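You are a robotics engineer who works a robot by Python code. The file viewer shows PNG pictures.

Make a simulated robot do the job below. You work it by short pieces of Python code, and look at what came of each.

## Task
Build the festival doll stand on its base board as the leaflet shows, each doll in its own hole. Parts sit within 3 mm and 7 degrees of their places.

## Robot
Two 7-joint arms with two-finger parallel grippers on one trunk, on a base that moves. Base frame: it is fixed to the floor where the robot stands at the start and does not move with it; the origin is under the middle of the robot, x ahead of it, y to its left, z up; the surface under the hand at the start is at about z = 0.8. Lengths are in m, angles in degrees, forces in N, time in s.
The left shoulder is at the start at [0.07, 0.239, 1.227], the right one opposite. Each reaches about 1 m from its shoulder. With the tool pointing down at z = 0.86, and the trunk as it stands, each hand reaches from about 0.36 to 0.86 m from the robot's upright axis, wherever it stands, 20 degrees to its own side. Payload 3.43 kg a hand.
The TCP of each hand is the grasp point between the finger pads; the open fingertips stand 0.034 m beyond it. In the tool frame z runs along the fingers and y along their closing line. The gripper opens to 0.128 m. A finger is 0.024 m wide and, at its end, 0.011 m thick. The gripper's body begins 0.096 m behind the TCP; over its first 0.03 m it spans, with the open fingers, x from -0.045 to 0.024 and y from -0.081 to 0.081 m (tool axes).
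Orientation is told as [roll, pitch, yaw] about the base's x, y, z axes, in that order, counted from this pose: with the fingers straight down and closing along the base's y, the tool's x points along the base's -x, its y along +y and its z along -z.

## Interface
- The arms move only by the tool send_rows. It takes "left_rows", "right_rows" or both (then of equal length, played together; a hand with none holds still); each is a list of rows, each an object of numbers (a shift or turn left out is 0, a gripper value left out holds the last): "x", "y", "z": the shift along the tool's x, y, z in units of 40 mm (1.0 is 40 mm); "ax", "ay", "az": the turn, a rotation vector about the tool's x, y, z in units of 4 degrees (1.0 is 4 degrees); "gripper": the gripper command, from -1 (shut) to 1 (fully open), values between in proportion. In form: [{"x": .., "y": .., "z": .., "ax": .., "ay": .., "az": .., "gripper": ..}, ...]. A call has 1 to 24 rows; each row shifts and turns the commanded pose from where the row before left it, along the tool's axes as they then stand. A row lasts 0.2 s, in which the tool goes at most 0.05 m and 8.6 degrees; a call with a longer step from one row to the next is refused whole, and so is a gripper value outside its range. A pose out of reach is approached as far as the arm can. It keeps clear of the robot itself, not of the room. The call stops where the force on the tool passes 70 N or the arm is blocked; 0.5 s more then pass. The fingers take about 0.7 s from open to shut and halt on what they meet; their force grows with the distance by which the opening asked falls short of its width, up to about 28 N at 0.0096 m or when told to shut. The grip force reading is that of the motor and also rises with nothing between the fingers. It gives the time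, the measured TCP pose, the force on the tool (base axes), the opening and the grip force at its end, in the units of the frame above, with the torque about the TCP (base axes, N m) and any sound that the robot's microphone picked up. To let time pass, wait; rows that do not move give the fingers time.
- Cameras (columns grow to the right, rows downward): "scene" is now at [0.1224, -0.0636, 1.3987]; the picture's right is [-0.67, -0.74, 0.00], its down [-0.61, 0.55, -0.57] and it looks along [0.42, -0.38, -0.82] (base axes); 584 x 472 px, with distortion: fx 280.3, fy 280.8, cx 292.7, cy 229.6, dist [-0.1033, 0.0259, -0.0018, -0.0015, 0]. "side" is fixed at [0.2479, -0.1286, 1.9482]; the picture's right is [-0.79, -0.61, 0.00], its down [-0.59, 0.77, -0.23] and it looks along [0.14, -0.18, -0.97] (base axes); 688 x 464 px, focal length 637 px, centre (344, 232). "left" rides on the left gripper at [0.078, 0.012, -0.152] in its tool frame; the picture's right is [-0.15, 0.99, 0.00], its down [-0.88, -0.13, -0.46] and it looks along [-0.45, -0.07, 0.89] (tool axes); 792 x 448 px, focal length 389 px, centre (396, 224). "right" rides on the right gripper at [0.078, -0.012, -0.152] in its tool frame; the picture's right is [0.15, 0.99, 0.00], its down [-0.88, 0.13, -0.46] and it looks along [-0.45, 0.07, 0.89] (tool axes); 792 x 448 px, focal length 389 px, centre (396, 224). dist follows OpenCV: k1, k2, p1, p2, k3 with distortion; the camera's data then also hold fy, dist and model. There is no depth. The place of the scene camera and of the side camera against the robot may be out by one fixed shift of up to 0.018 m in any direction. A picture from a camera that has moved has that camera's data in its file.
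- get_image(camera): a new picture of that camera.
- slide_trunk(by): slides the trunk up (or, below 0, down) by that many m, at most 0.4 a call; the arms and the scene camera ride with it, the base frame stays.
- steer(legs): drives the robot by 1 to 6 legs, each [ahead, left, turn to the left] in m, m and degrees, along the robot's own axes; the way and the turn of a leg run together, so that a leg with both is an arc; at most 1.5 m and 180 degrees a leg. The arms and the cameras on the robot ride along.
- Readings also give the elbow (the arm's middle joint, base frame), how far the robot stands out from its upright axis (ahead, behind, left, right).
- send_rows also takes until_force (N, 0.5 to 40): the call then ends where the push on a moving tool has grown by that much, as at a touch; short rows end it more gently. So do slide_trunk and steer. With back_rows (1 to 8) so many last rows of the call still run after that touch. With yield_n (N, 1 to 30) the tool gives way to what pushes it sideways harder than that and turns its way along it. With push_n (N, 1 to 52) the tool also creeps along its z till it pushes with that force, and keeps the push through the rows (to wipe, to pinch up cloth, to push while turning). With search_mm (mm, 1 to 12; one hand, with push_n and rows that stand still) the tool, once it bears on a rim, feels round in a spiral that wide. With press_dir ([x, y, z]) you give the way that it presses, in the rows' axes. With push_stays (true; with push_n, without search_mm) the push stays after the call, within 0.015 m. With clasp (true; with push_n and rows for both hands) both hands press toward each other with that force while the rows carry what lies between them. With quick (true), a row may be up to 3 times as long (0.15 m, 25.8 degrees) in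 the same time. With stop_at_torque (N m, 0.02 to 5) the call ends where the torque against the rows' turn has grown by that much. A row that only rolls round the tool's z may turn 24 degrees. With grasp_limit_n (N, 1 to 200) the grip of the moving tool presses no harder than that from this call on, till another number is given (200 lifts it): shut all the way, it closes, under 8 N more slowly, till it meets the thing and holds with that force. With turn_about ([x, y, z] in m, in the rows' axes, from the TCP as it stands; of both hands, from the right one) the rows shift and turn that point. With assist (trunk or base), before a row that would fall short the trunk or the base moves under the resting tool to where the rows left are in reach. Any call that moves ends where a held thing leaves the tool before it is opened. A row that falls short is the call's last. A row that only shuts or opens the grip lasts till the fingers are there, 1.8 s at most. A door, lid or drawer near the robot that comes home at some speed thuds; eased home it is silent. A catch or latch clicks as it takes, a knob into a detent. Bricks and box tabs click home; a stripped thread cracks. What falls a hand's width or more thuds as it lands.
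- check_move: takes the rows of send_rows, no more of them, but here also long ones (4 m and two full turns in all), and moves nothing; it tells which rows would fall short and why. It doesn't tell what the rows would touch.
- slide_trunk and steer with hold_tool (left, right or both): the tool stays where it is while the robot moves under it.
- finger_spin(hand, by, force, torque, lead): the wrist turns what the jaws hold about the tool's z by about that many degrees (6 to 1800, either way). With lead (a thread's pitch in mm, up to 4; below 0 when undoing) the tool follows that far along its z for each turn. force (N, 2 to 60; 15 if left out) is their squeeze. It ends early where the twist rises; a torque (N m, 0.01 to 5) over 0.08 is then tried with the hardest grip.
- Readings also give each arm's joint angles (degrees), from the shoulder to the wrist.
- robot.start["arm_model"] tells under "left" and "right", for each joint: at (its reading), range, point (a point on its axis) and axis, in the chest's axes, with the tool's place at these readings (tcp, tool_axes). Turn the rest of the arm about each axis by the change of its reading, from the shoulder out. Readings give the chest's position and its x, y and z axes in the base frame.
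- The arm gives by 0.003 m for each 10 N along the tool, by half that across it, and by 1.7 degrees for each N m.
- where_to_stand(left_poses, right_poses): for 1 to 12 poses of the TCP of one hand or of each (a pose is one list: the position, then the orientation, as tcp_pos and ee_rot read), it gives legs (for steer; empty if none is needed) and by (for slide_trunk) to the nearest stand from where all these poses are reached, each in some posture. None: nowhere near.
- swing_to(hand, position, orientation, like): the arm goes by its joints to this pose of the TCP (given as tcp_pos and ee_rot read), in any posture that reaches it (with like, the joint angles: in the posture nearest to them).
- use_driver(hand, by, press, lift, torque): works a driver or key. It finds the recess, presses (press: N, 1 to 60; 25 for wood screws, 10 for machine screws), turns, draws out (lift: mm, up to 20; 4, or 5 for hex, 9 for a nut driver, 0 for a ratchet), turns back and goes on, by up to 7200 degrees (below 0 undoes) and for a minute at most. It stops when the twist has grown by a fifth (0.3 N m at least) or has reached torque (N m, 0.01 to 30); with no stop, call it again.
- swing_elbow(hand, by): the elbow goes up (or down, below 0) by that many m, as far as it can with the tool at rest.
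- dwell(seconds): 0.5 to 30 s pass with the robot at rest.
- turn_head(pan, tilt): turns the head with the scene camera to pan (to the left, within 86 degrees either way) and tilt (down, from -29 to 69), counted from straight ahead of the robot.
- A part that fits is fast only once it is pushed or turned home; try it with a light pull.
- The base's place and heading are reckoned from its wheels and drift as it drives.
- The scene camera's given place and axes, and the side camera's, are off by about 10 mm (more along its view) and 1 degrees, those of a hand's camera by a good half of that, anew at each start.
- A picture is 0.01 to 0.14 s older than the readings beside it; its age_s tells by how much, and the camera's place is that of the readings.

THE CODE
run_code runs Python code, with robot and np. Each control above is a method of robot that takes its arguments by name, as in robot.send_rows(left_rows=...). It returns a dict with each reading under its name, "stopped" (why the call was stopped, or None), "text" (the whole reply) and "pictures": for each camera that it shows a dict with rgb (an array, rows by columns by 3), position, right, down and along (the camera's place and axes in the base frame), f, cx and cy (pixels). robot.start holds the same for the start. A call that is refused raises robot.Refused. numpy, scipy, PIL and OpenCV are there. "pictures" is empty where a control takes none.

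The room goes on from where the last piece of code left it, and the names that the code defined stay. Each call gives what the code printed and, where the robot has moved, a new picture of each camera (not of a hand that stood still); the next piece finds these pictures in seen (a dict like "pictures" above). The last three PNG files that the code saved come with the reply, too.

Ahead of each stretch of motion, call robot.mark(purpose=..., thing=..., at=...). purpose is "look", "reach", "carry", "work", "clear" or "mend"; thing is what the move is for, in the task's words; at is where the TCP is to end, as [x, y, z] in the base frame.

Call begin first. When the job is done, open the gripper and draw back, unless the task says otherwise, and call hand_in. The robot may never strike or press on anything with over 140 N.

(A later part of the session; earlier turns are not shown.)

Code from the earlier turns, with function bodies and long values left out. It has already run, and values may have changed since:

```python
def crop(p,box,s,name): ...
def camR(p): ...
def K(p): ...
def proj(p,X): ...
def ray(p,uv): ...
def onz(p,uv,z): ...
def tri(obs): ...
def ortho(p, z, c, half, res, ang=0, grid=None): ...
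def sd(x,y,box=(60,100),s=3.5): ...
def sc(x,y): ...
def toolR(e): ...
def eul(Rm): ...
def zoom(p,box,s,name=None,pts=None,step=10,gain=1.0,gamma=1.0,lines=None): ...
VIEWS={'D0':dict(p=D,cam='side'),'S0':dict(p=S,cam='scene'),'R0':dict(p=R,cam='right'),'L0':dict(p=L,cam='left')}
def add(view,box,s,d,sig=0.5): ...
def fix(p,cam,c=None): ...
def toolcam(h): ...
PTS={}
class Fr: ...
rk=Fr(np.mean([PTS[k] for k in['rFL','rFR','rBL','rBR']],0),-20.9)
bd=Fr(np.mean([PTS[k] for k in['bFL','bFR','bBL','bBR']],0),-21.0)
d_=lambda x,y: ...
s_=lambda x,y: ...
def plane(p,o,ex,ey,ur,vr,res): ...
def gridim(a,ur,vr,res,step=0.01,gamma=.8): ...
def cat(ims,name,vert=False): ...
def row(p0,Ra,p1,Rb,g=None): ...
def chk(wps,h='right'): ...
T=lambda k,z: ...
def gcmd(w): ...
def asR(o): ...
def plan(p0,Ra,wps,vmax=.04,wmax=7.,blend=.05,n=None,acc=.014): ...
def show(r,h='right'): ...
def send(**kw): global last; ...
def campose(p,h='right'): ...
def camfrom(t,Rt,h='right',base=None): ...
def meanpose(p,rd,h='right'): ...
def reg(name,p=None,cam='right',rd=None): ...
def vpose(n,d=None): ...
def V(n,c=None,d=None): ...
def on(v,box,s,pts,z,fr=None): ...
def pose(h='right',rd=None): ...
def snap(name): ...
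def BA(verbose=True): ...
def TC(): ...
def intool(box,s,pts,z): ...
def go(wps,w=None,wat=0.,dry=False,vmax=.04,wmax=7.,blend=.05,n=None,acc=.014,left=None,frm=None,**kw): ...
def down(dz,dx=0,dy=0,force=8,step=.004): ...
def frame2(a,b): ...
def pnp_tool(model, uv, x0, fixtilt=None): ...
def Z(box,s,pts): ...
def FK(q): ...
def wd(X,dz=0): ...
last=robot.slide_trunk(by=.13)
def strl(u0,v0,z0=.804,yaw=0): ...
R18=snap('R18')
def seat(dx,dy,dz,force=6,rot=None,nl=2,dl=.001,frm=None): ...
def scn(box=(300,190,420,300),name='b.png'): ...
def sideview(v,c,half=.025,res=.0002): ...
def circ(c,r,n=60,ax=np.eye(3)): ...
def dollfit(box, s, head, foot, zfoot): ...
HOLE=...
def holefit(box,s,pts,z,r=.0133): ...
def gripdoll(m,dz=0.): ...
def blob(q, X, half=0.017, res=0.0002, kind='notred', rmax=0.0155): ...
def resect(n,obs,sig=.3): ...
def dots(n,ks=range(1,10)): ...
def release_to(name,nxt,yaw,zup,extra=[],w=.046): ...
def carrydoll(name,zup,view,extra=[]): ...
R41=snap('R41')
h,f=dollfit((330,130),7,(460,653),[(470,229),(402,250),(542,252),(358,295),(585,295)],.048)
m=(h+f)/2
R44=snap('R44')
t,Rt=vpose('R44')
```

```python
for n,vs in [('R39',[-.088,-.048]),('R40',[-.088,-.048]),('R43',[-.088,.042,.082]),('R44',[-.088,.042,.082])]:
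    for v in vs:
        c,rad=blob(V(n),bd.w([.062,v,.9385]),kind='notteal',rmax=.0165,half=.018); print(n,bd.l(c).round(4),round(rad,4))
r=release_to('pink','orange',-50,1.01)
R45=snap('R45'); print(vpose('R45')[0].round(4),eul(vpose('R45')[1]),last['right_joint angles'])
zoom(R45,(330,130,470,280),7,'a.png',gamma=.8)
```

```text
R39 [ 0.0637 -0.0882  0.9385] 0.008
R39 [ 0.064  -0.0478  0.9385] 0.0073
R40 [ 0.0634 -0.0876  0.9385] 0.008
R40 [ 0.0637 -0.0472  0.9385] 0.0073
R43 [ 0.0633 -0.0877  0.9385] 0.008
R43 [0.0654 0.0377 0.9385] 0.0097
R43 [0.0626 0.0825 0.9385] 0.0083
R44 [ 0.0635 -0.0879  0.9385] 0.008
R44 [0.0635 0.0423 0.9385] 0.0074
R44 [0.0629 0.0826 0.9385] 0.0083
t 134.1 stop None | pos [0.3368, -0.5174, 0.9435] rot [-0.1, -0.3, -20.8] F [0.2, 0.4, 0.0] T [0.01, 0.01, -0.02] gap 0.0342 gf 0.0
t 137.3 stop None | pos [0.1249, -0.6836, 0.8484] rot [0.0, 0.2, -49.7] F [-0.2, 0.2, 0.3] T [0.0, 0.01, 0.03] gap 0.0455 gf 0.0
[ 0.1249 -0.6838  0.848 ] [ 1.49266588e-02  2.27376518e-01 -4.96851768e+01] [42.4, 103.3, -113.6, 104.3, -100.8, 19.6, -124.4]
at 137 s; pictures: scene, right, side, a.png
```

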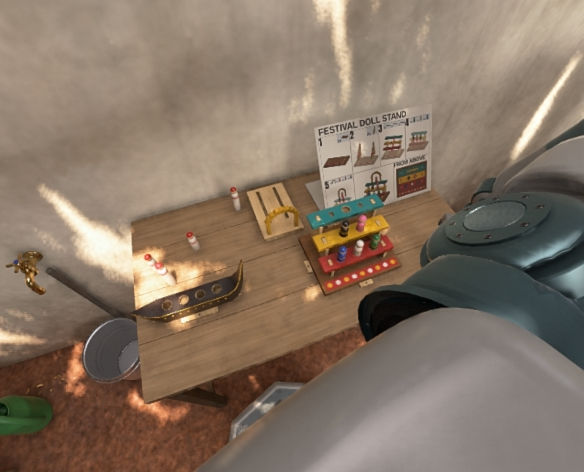

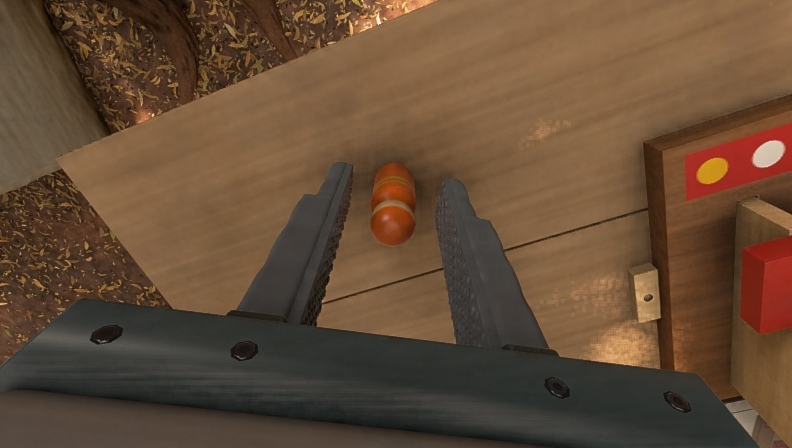

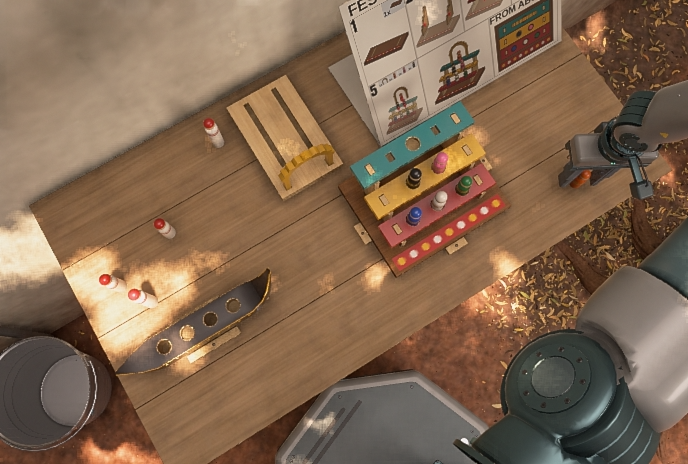

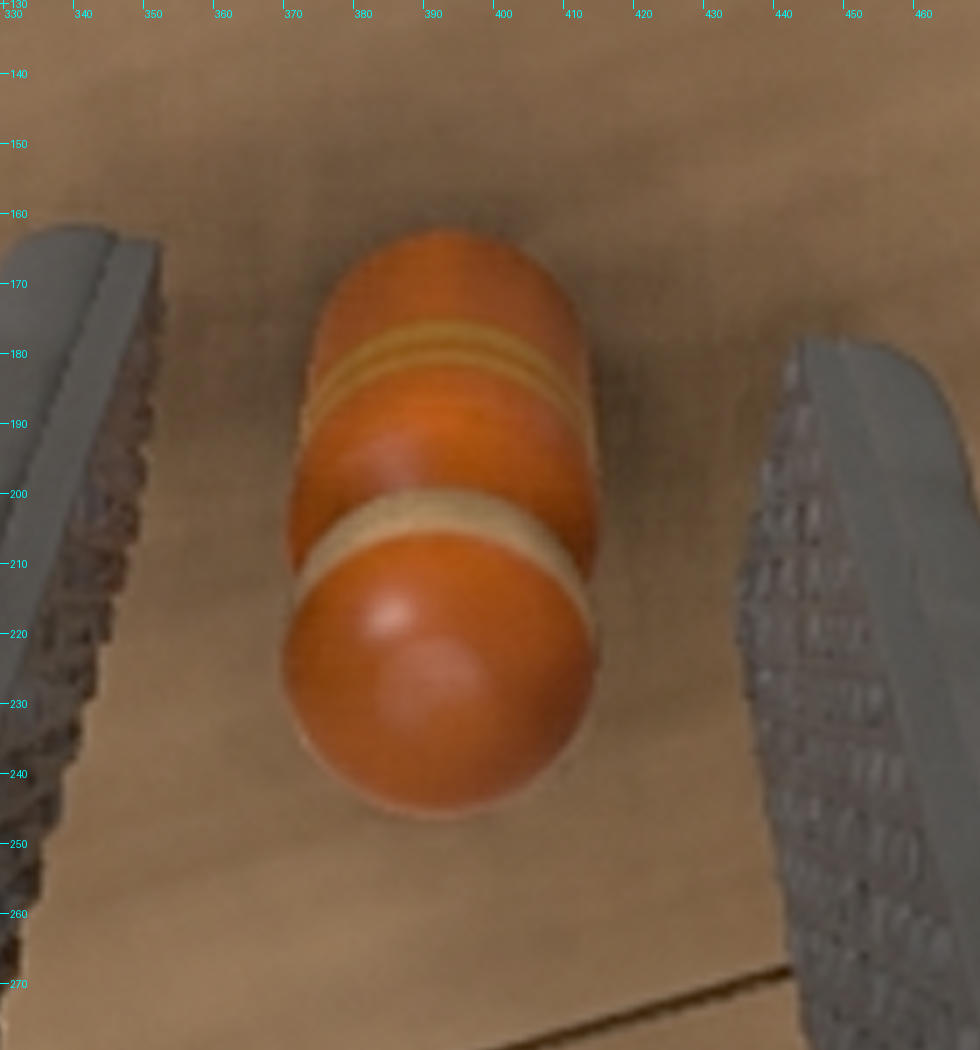

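```python
h,f=dollfit((330,130),7,(440,657),[(450,228),(383,248),(522,252),(340,293),(565,293)],.047)
m=(h+f)/2
gripdoll(m,0)
snap('R46'); print(vpose('R46')[0].round(4))
HOLE['orange']=(.0632,-.0027,.9385)
carrydoll('orange',1.04,'R47')
t,Rt=vpose('R47'); print(bd.l(t),Rt.T@(bd.w(HOLE['orange'])-t))
cs=[]
for v in [-.088,-.048,.042,.082]:
    c,rad=blob(V('R47'),bd.w([.063,v,.9385]),kind='notteal',rmax=.0165,half=.018); cs.append(c); print(bd.l(c).round(4),round(rad,4),(Rt.T@(c-t)).round(4))
```

```text
head [-0.0009 -0.0008  0.    ] foot [ 0.0011 -0.001 ]
t 138.2 stop None | pos [0.1251, -0.6838, 0.8477] rot [-0.1, 0.4, -49.9] F [-0.2, -0.9, 0.0] T [0.02, 0.02, -0.03] gap 0.0202 gf 27.7
[ 0.1253 -0.6843  0.8476]
t 141.9 stop None | pos [0.3886, -0.511, 0.9975] rot [0.2, -0.1, -21.2] F [0.5, 0.6, 0.1] T [0.0, 0.03, -0.01] gap 0.0202 gf 27.6
[ 0.0611 -0.0035  0.9964] [ 1.48621543e-01 -1.49979685e-02 -2.11391938e+01] [37.6, 88.7, -59.4, 121.9, -103.0, 72.0, -123.9]
[ 0.06113117 -0.00348102  0.99641298] [-0.00205177  0.00063581  0.05791536]
[ 0.0623 -0.0872  0.9385] 0.0079 [-0.0013 -0.0839  0.0577]
[ 0.0626 -0.047   0.9385] 0.0073 [-0.0016 -0.0436  0.0578]
[0.0622 0.0427 0.9385] 0.0074 [-0.0009  0.046   0.058 ]
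[0.0615 0.083  0.9385] 0.0082 [-0.0002  0.0863  0.0581]
at 142 s; pictures: scene, right, side, a.png
```

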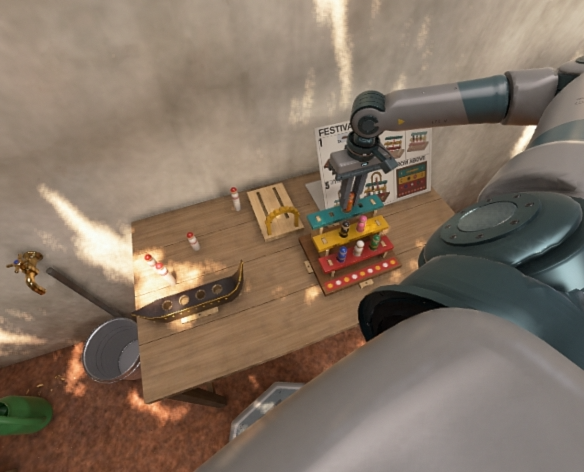

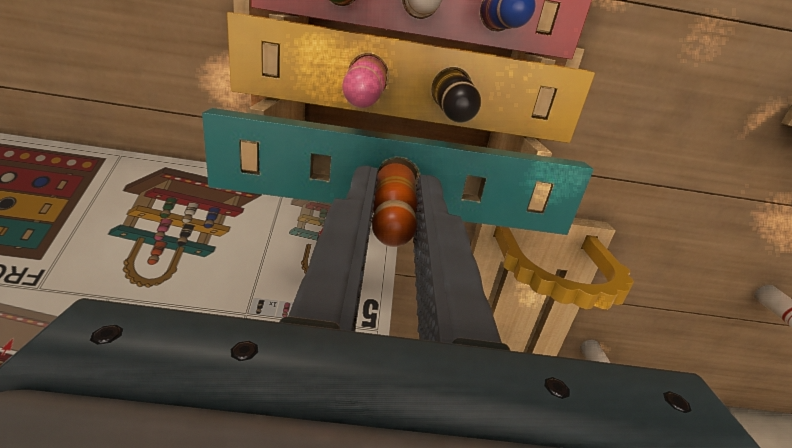

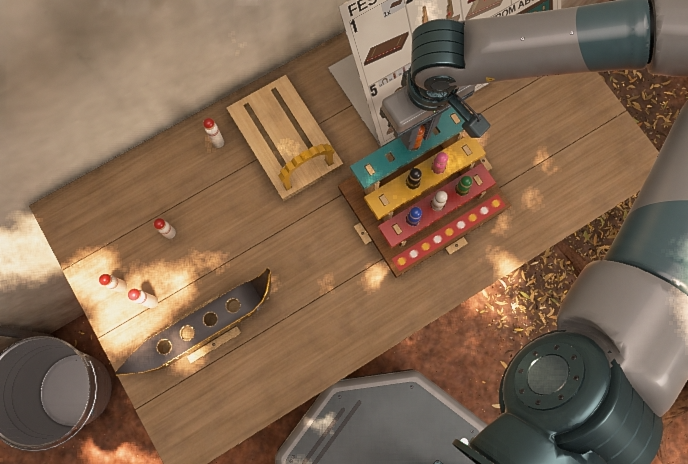

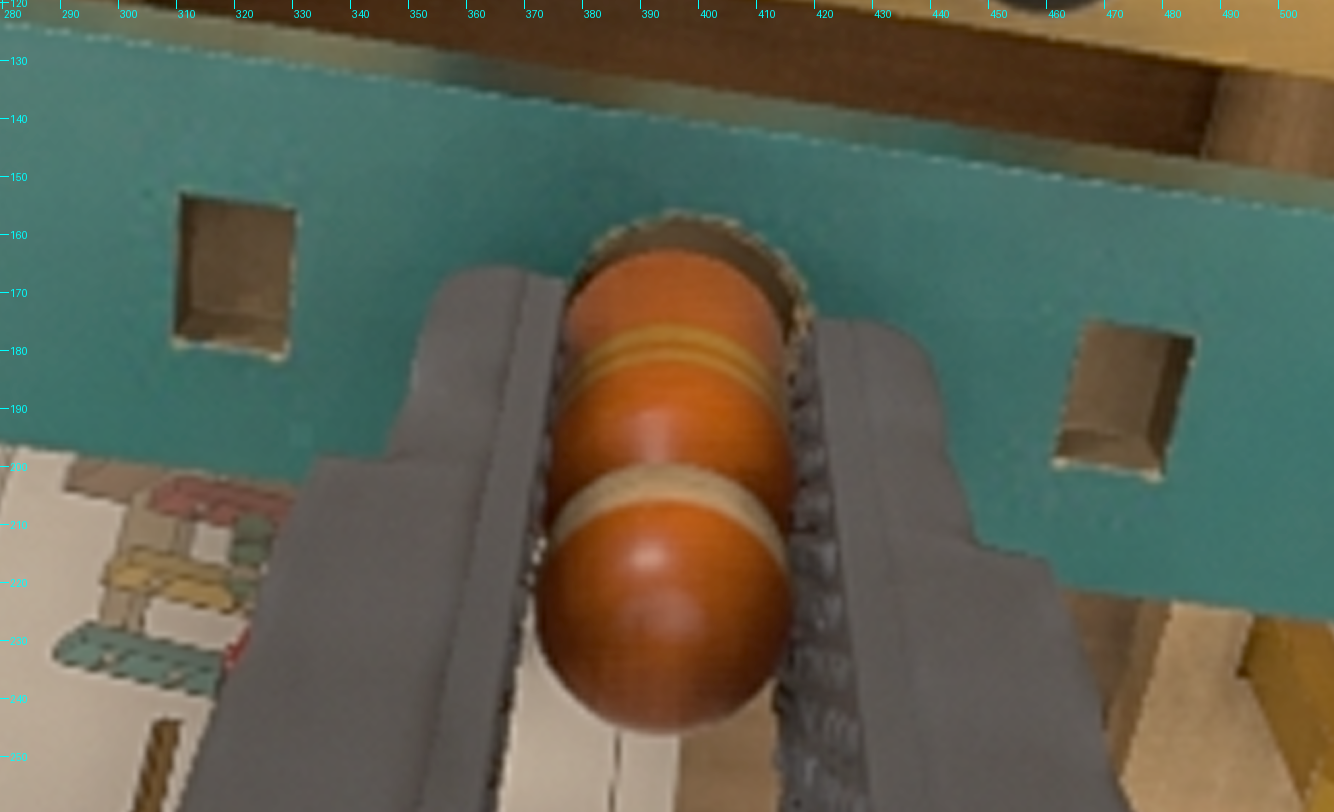

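```python
o=holefit((280,120),5.8,[(690,208),(620,226),(575,272),(750,226),(795,270),(815,320)],.058)
r=seat(-.0012,.0011,.024,force=5,nl=2,dl=.002)
R48=snap('R48'); t,Rt=vpose('R48'); print(bd.l(t).round(4))
zoom(R48,(280,120,510,260),5.8,'a.png',gamma=.8)
zoom(R47,(470,205,660,335),7,'b.png',gamma=.8)
```

```text
hole [-0.0011  0.0013] [ 0.3  0.  -0.4  0.1 -0.2 -0.2]
t 143.9 stop stopped in row 7 (right hand): the force on the tool changed by as much as was asked; the commanded pose now lies on the row's line, as far along as the tool got | pos [0.3927, -0.511, 0.9806] rot [0.2, 0.0, -21.2] F [0.3, 1.3, 0.5] T [-0.01, 0.06, -0.02] gap 0.0202 gf 28.1
[ 0.0644 -0.0023  0.9805]
Traceback (most recent call last):
  File "code71", line 6, in <module>
    zoom(R47,(470,205,660,335),7,'b.png',gamma=.8)
         ^^^
NameError: name 'R47' is not defined
at 144 s; pictures: scene, right, side, a.png
```

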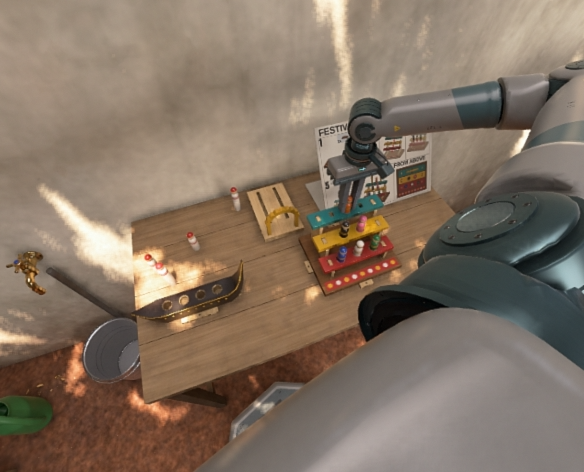

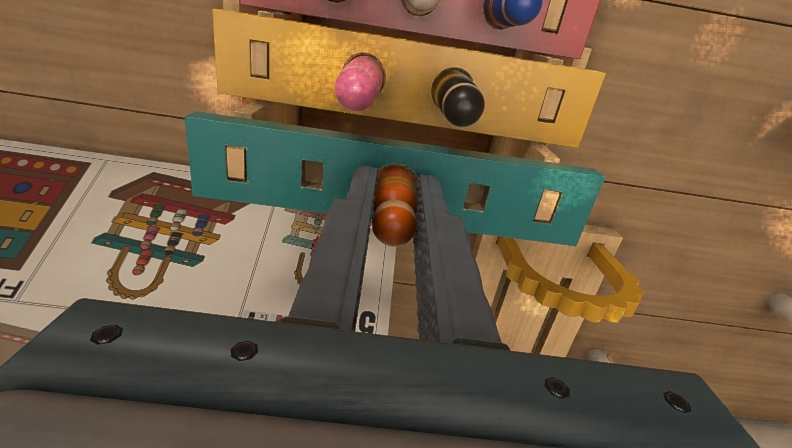

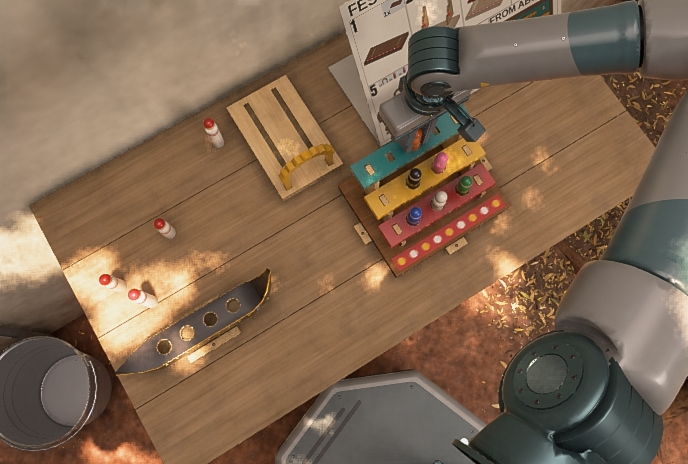

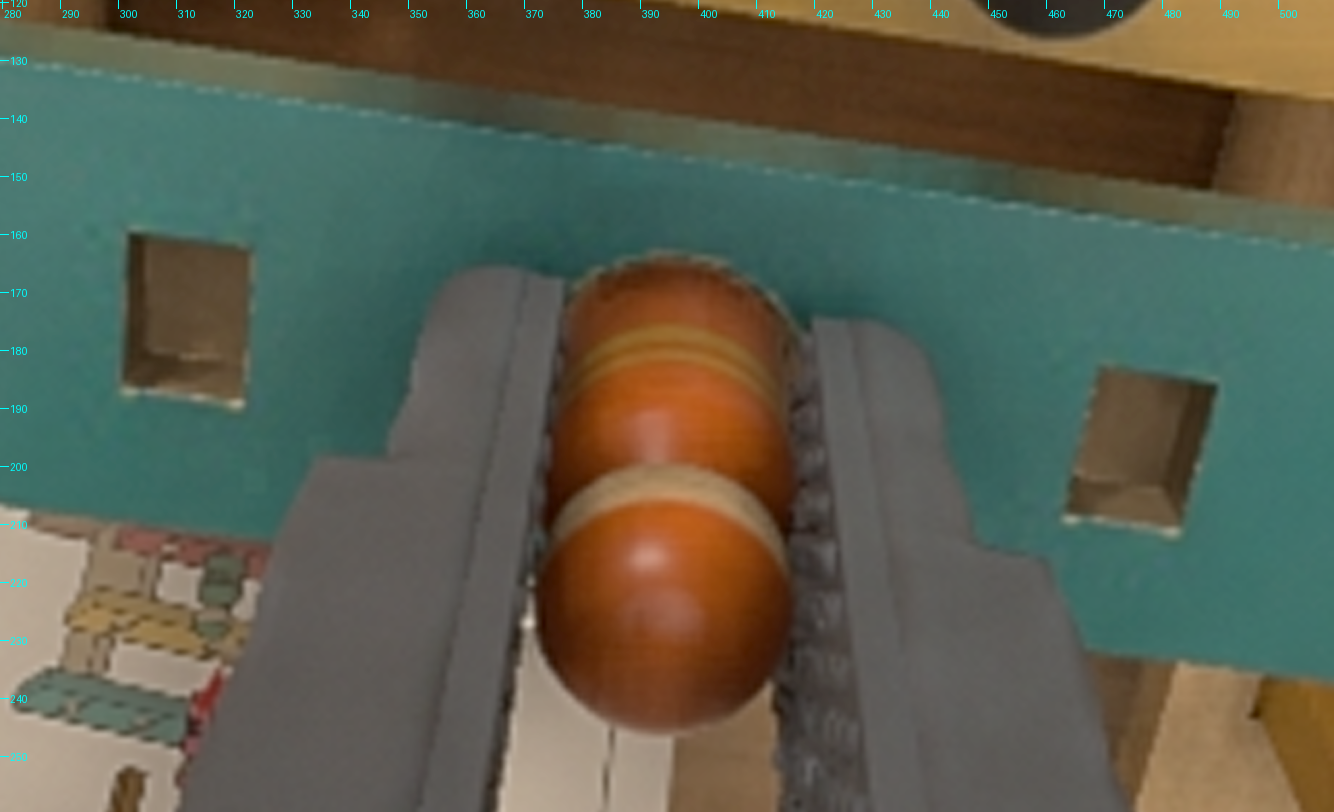

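```python
R47=VIEWS['R47']['p']
zoom(R47,(470,205,660,335),7,'b.png',gamma=.8,pts=proj(V('R47'),[PTS['rFL'],PTS['k3'],PTS['k4'],PTS['k1'],PTS['k2']]))
print(on('R13',(380,30),3.6,[(1200,44),(1168,114),(1248,126)],.8155,rk).round(4))
print(on('R22',(180,0),3.2,[(1112,27),(1098,85),(1163,94)],.8155,rk).round(4))
print(on('R0',(340,160),6,[(562,262),(600,281),(527,308),(885,438),(922,456),(848,482)],.8155,rk).round(4))
for k in ['rFL','rFR']: print(rk.l(PTS[k]))
ur=(-.07,.07);vr=(.80,.94);res=.0003
cat([gridim(plane(V(v),rk.w([-.0935,0,0]),-rk.R[:,1],[0,0,1],ur,vr,res),ur,vr,res) for v in ['R47','R0','S0']],'a.png')
zoom(R18,(590,0,792,80),6,'c.png',gamma=.8)
```

```text
[[-0.0955 -0.043   0.8155]
 [-0.0952 -0.0547  0.8155]
 [-0.0798 -0.0545  0.8155]]
[[-0.0963 -0.0432  0.8155]
 [-0.096  -0.055   0.8155]
 [-0.0806 -0.0546  0.8155]]
[[-0.0956 -0.0532  0.8155]
 [-0.0959 -0.0432  0.8155]
 [-0.0818 -0.0541  0.8155]
 [-0.0948  0.0371  0.8155]
 [-0.0952  0.0475  0.8155]
 [-0.0806  0.0365  0.8155]]
[-0.10510952  0.06095431  0.81595602]
[-0.10561407 -0.06868009  0.8163265 ]
at 144 s; pictures: b.png, a.png, c.png
```

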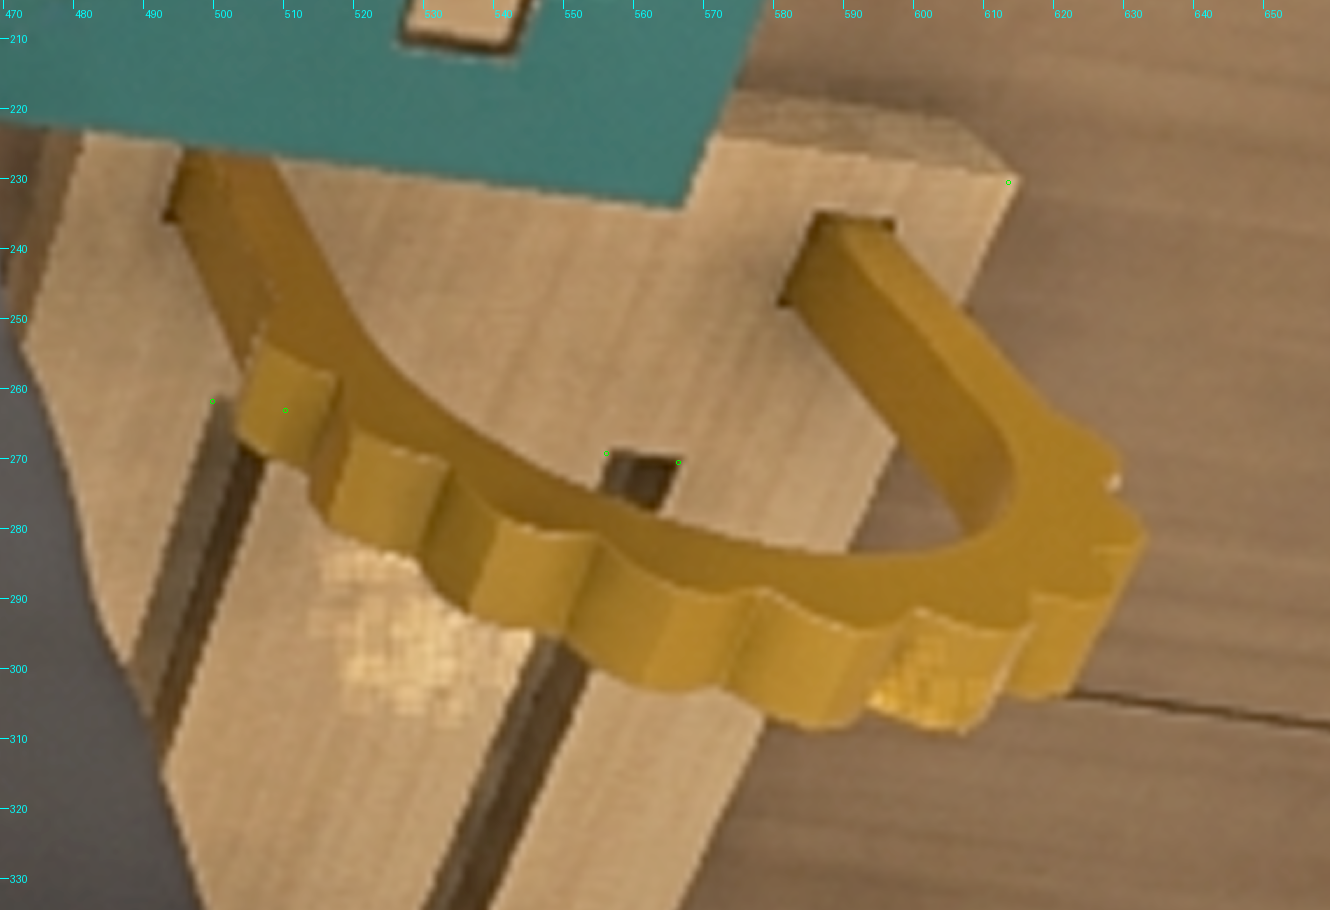

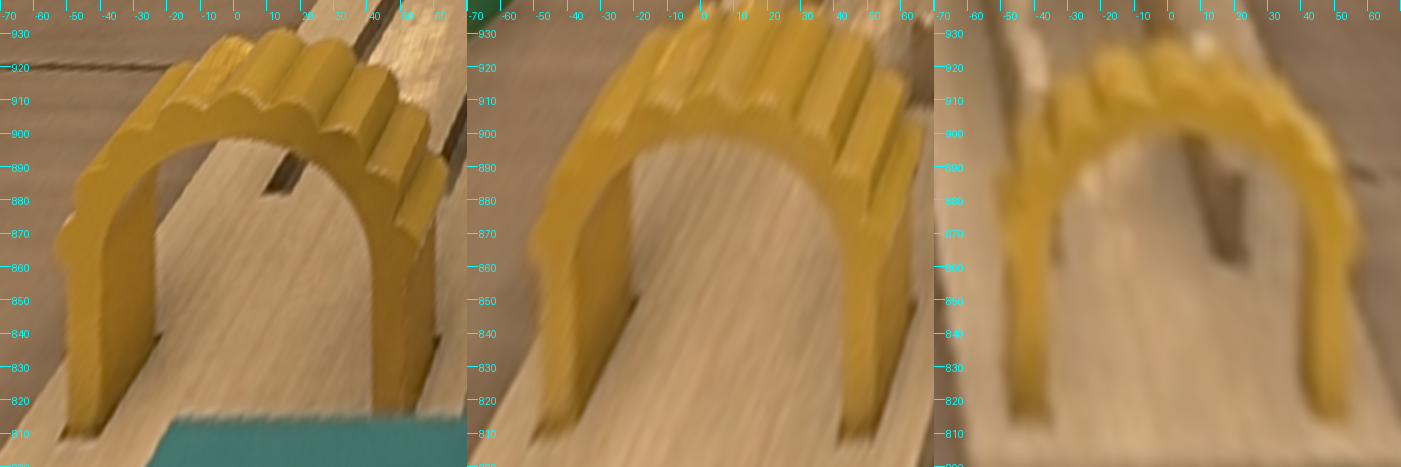

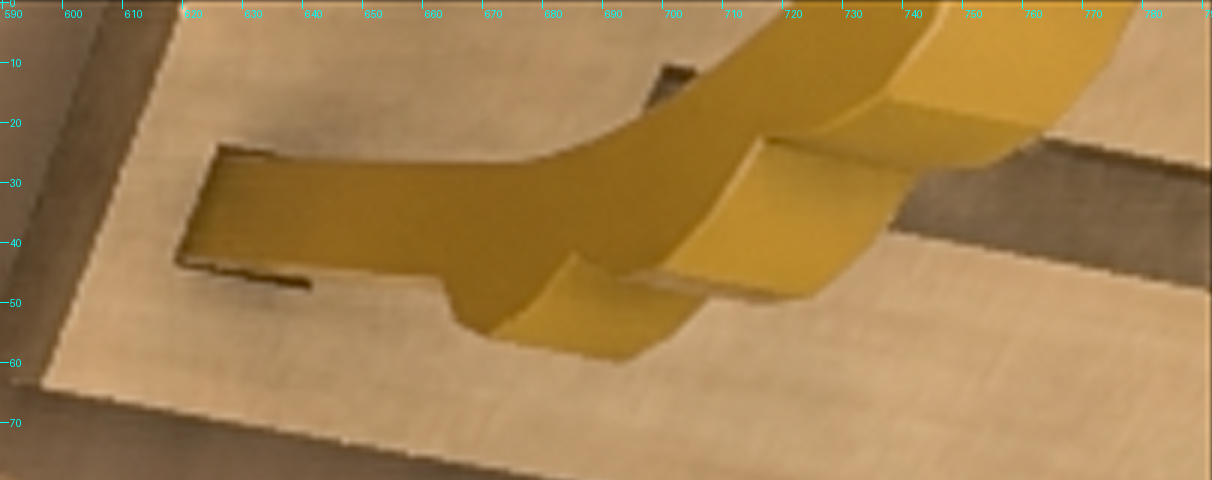

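```python
robot.mark(purpose='clear',thing='orange doll',at=(pose()[0]+[0,0,.07]).tolist())
send(right_rows=[dict(gripper=gcmd(.036))])
p,Ra=pose()
tgt=rk.w([-.0878,-.0035,.928])
robot.mark(purpose='reach',thing='arch',at=tgt.tolist())
r=go([(p+[0,0,.08],-21),(np.r_[tgt[:2],1.04],-105),(tgt+[0,0,.05],-110.9),(tgt,-110.9)],w=.04,wat=1.2,vmax=.035,acc=.011,blend=.03,frm=(p,Ra))
R49=snap('R49'); print(rk.l(vpose('R49')[0]).round(4),eul(vpose('R49')[1]),last['right_joint angles'])
zoom(R49,(300,0,520,350),3.4,'a.png',gamma=.8,pts=proj(V('R49'),[PTS[k] for k in ['rFL','rFR','k1','k2','k3','k4']]))
```

```text
t 144.4 stop None | pos [0.3892, -0.5103, 0.9807] rot [-0.2, -0.4, -21.3] F [-0.4, 0.2, 0.2] T [0.01, 0.02, 0.02] gap 0.0355 gf 0.0
t 148.9 stop None | pos [0.5296, -0.391, 0.9277] rot [-0.2, 0.2, -111.2] F [0.2, -0.2, 0.0] T [-0.01, 0.01, -0.05] gap 0.0394 gf 0.1
[-0.0854 -0.0011  0.928 ] [  -0.1465551    0.2548141 -111.1022628] [42.2, 58.1, -55.7, 105.8, -114.4, 88.1, -28.3]
at 149 s; pictures: scene, right, side, a.png
```

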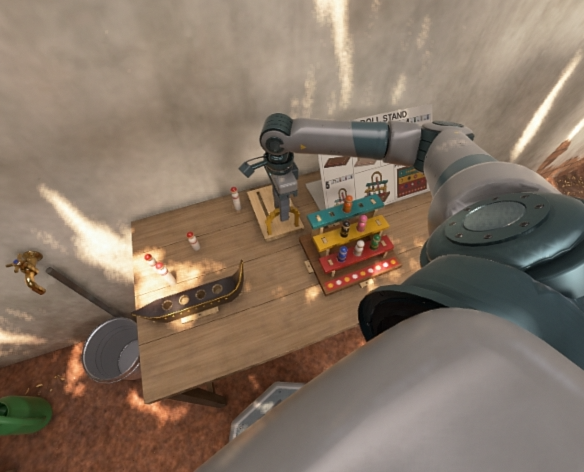

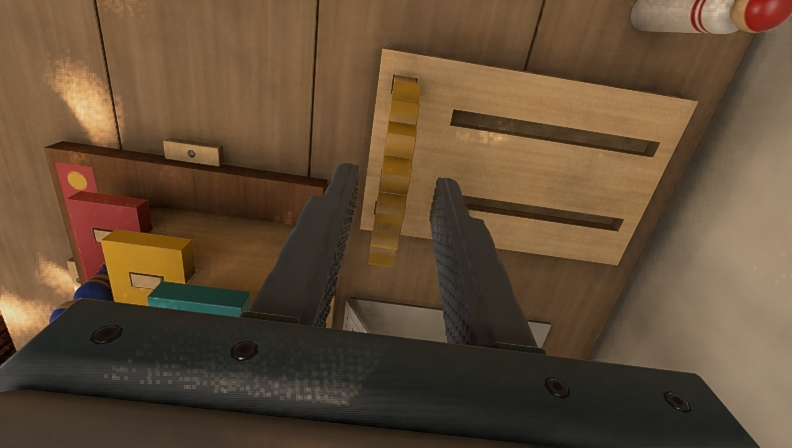

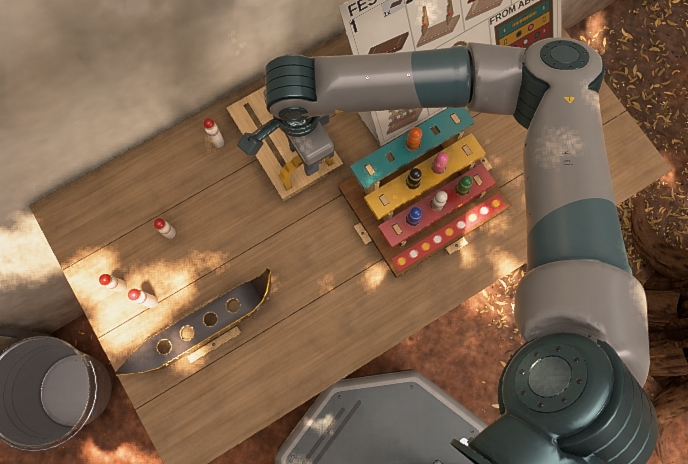

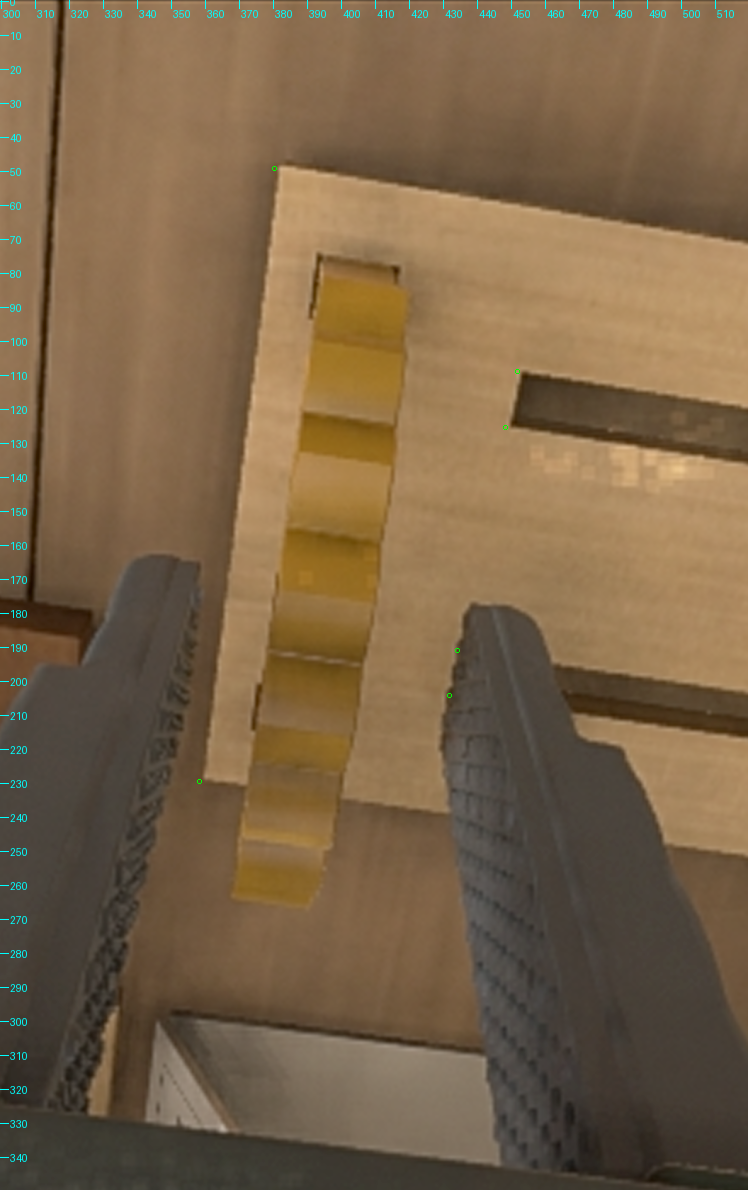

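```python
zr=.928-.816
print('hole',intool((300,0),3.4,[(317,253),(401,266),(310,318),(258,683),(253,730)],zr).round(4))
print('leg',intool((300,0),3.4,[(323,259),(396,270)],zr).round(4))
print('crown valley L',intool((300,0),3.4,[(284,531),(381,541)],.0185).round(4))
print('crown valley R',intool((300,0),3.4,[(267,652),(362,664)],.0185).round(4))
print('rack',intool((300,0),3.4,[(280,165),(206,779)],zr).round(4))
zoom(R49,(375,60,435,130),14,'a.png',gamma=.8)
```

```text
hole [[ 0.0482 -0.0097  0.112 ]
 [ 0.0483  0.0064  0.112 ]
 [ 0.0363 -0.0094  0.112 ]
 [-0.0418 -0.0096  0.112 ]
 [-0.0535 -0.0092  0.112 ]]
leg [[ 0.0473 -0.0085  0.112 ]
 [ 0.0475  0.0056  0.112 ]]
crown valley L [[ 0.0235 -0.009   0.0185]
 [ 0.0242  0.0042  0.0185]]
crown valley R [[ 0.0056 -0.009   0.0185]
 [ 0.0059  0.0046  0.0185]]
rack [[ 0.0622 -0.0187  0.112 ]
 [-0.0676 -0.0183  0.112 ]]
at 149 s; pictures: a.png
```

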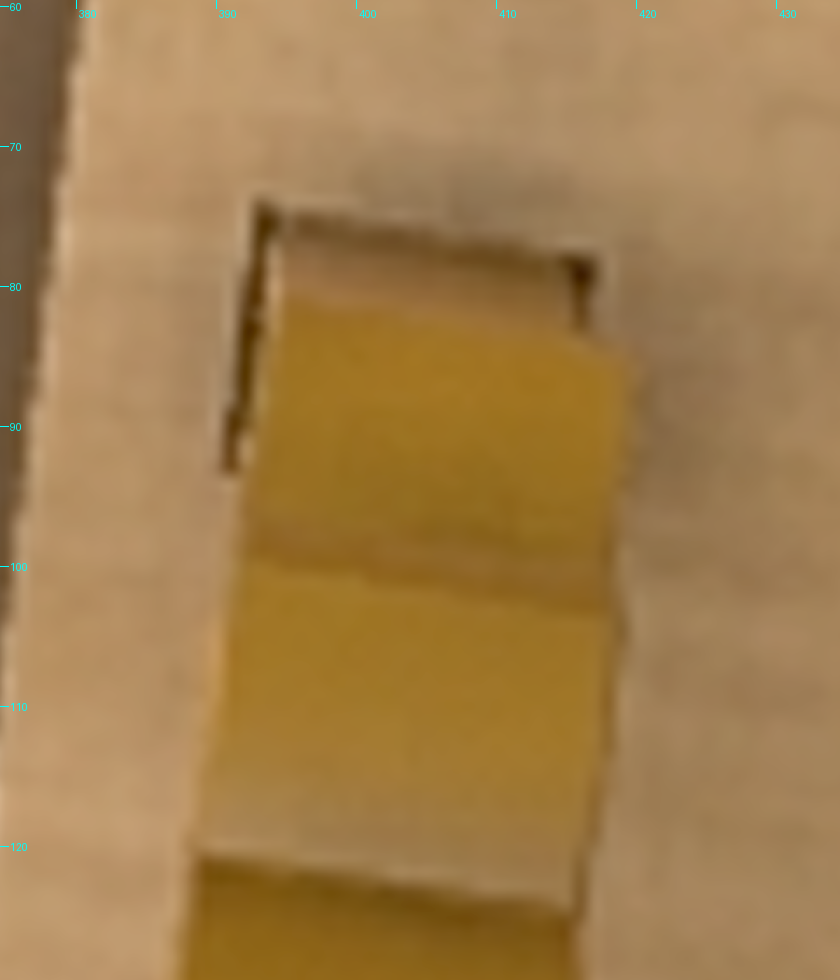

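```python
p,Ra=vpose('R49'); q=p+Ra@[-.0026,-.0021,0]
rows,_=plan(p,Ra,[(q,-111.05)],n=2)
r=send(right_rows=rows+[dict(gripper=-1),dict(gripper=-1)])
R50=snap('R50'); print(rk.l(vpose('R50')[0]).round(4),eul(vpose('R50')[1]))
zoom(R50,(375,55,435,125),14,'a.png',gamma=.8)
zoom(R50,(300,0,520,350),3.4,'b.png',gamma=.8)
```

```text
t 150.1 stop None | pos [0.5264, -0.3942, 0.9301] rot [0.2, 0.0, -110.6] F [0.1, 0.2, 0.1] T [0.01, -0.04, 0.0] gap 0.013 gf 28.1
[-0.0881 -0.0056  0.9288] [ 1.85612294e-01  4.06902571e-02 -1.10674879e+02]
at 150 s; pictures: scene, right, side, a.png, b.png
```

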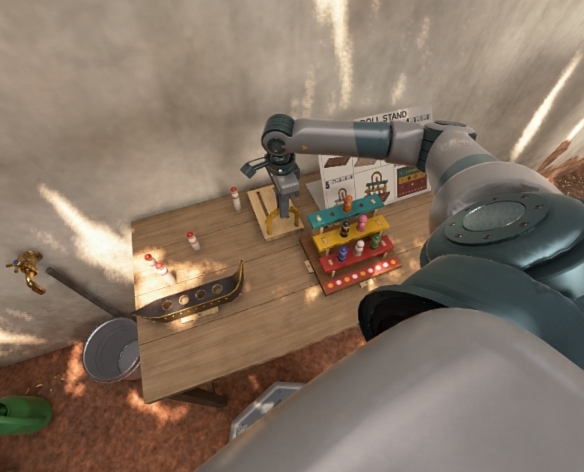

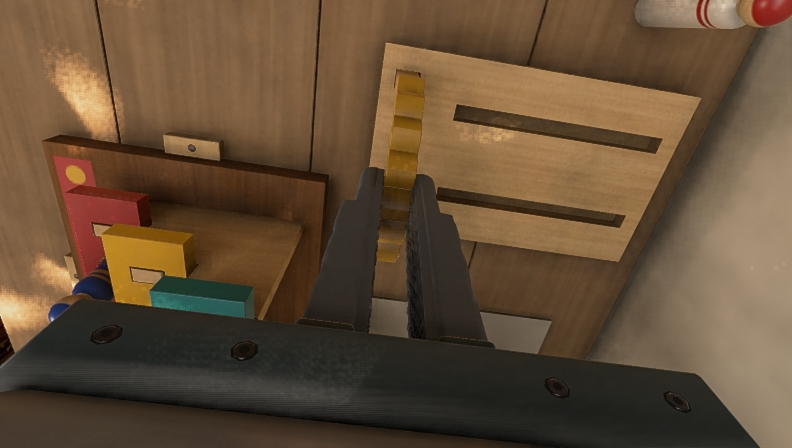

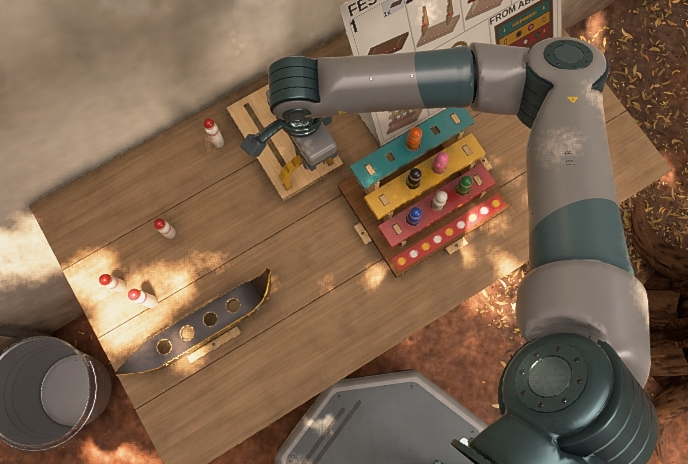

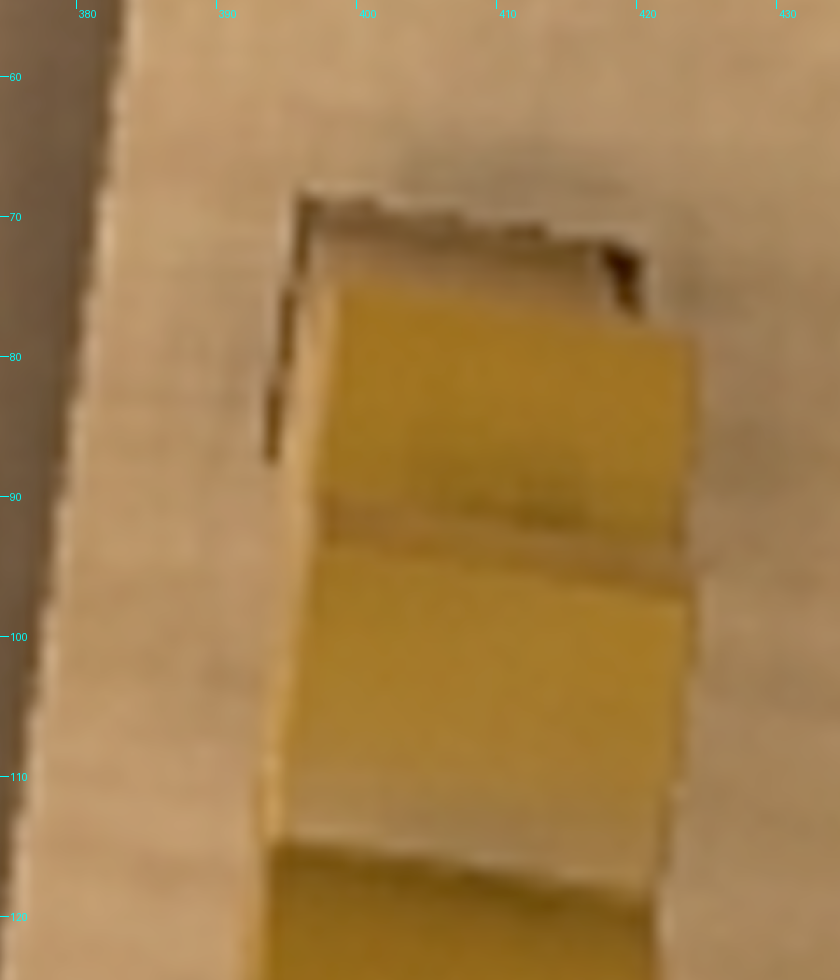

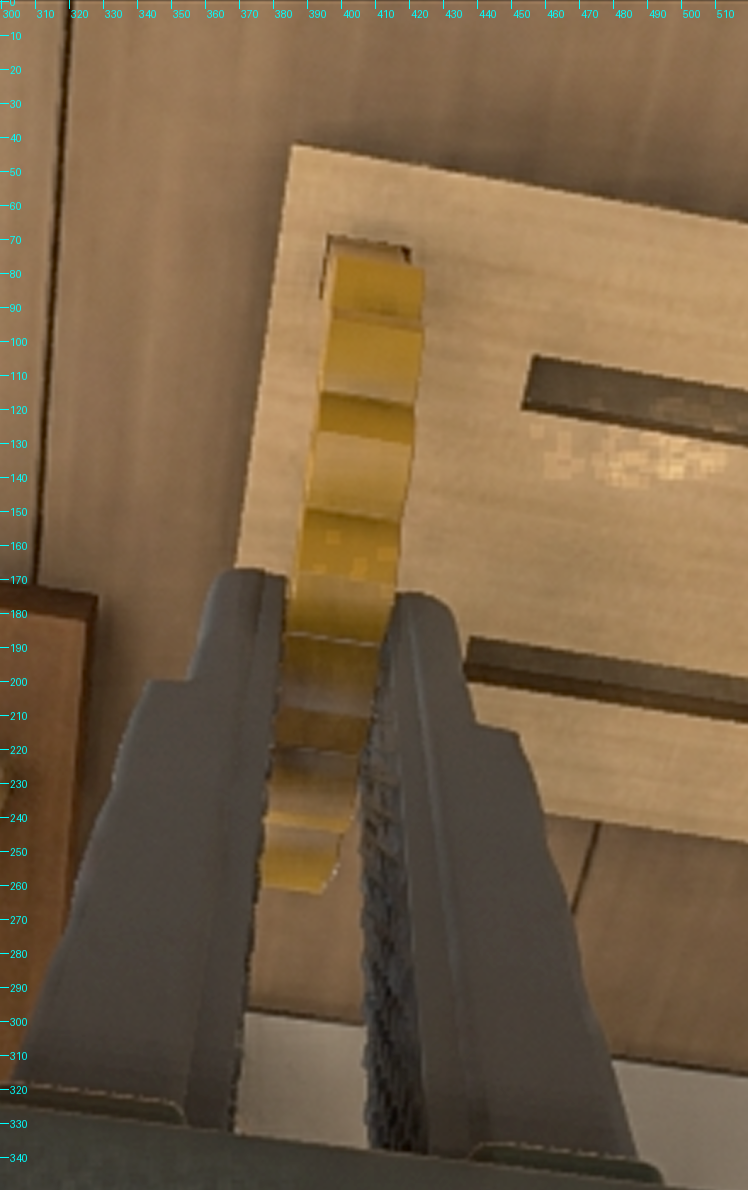

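```python
zr=.9288-.816
print('hole',intool((375,55),14,[(298,188),(645,246),(265,465)],zr).round(4))
print('leg',intool((375,55),14,[(315,218),(600,255)],zr).round(4))
p,Ra=pose()
hl=bd.w(HOLE['orange'])
robot.mark(purpose='carry',thing='arch',at=(hl+[0,0,.117]).tolist())
r=go([(p+[0,0,.10],-110.7),(bd.w([.12,.13,1.14]),-110.7),(np.r_[hl[:2],1.145],-110.7),(np.r_[hl[:2],1.072],-110.7)],vmax=.035,acc=.01,blend=.03,frm=(p,Ra))
R51=snap('R51'); print(bd.l(vpose('R51')[0]).round(4),eul(vpose('R51')[1]),last['right_joint angles'])
zoom(R51,(375,50,435,120),14,'a.png',gamma=.8)
zoom(R51,(220,0,520,350),3.4,'b.png',gamma=.8,pts=proj(V('R51'),[PTS[k] for k in PTS if k[0] in 'dsB']))
```

```text
hole [[ 0.0521 -0.0084  0.1128]
 [ 0.052   0.0077  0.1128]
 [ 0.0399 -0.0081  0.1128]]
leg [[ 0.0509 -0.0075  0.1128]
 [ 0.0513  0.0057  0.1128]]
t 153.7 stop None | pos [0.3897, -0.5109, 1.0704] rot [-0.3, -0.2, -110.7] F [-0.5, -0.5, 0.2] T [-0.02, -0.03, 0.0] gap 0.013 gf 28.0
[ 0.0627 -0.0032  1.0706] [  -0.23166872   -0.16575682 -110.65304833] [45.1, 91.5, -55.5, 124.9, -95.2, 81.1, -35.1]
at 154 s; pictures: scene, right, side, a.png, b.png
```

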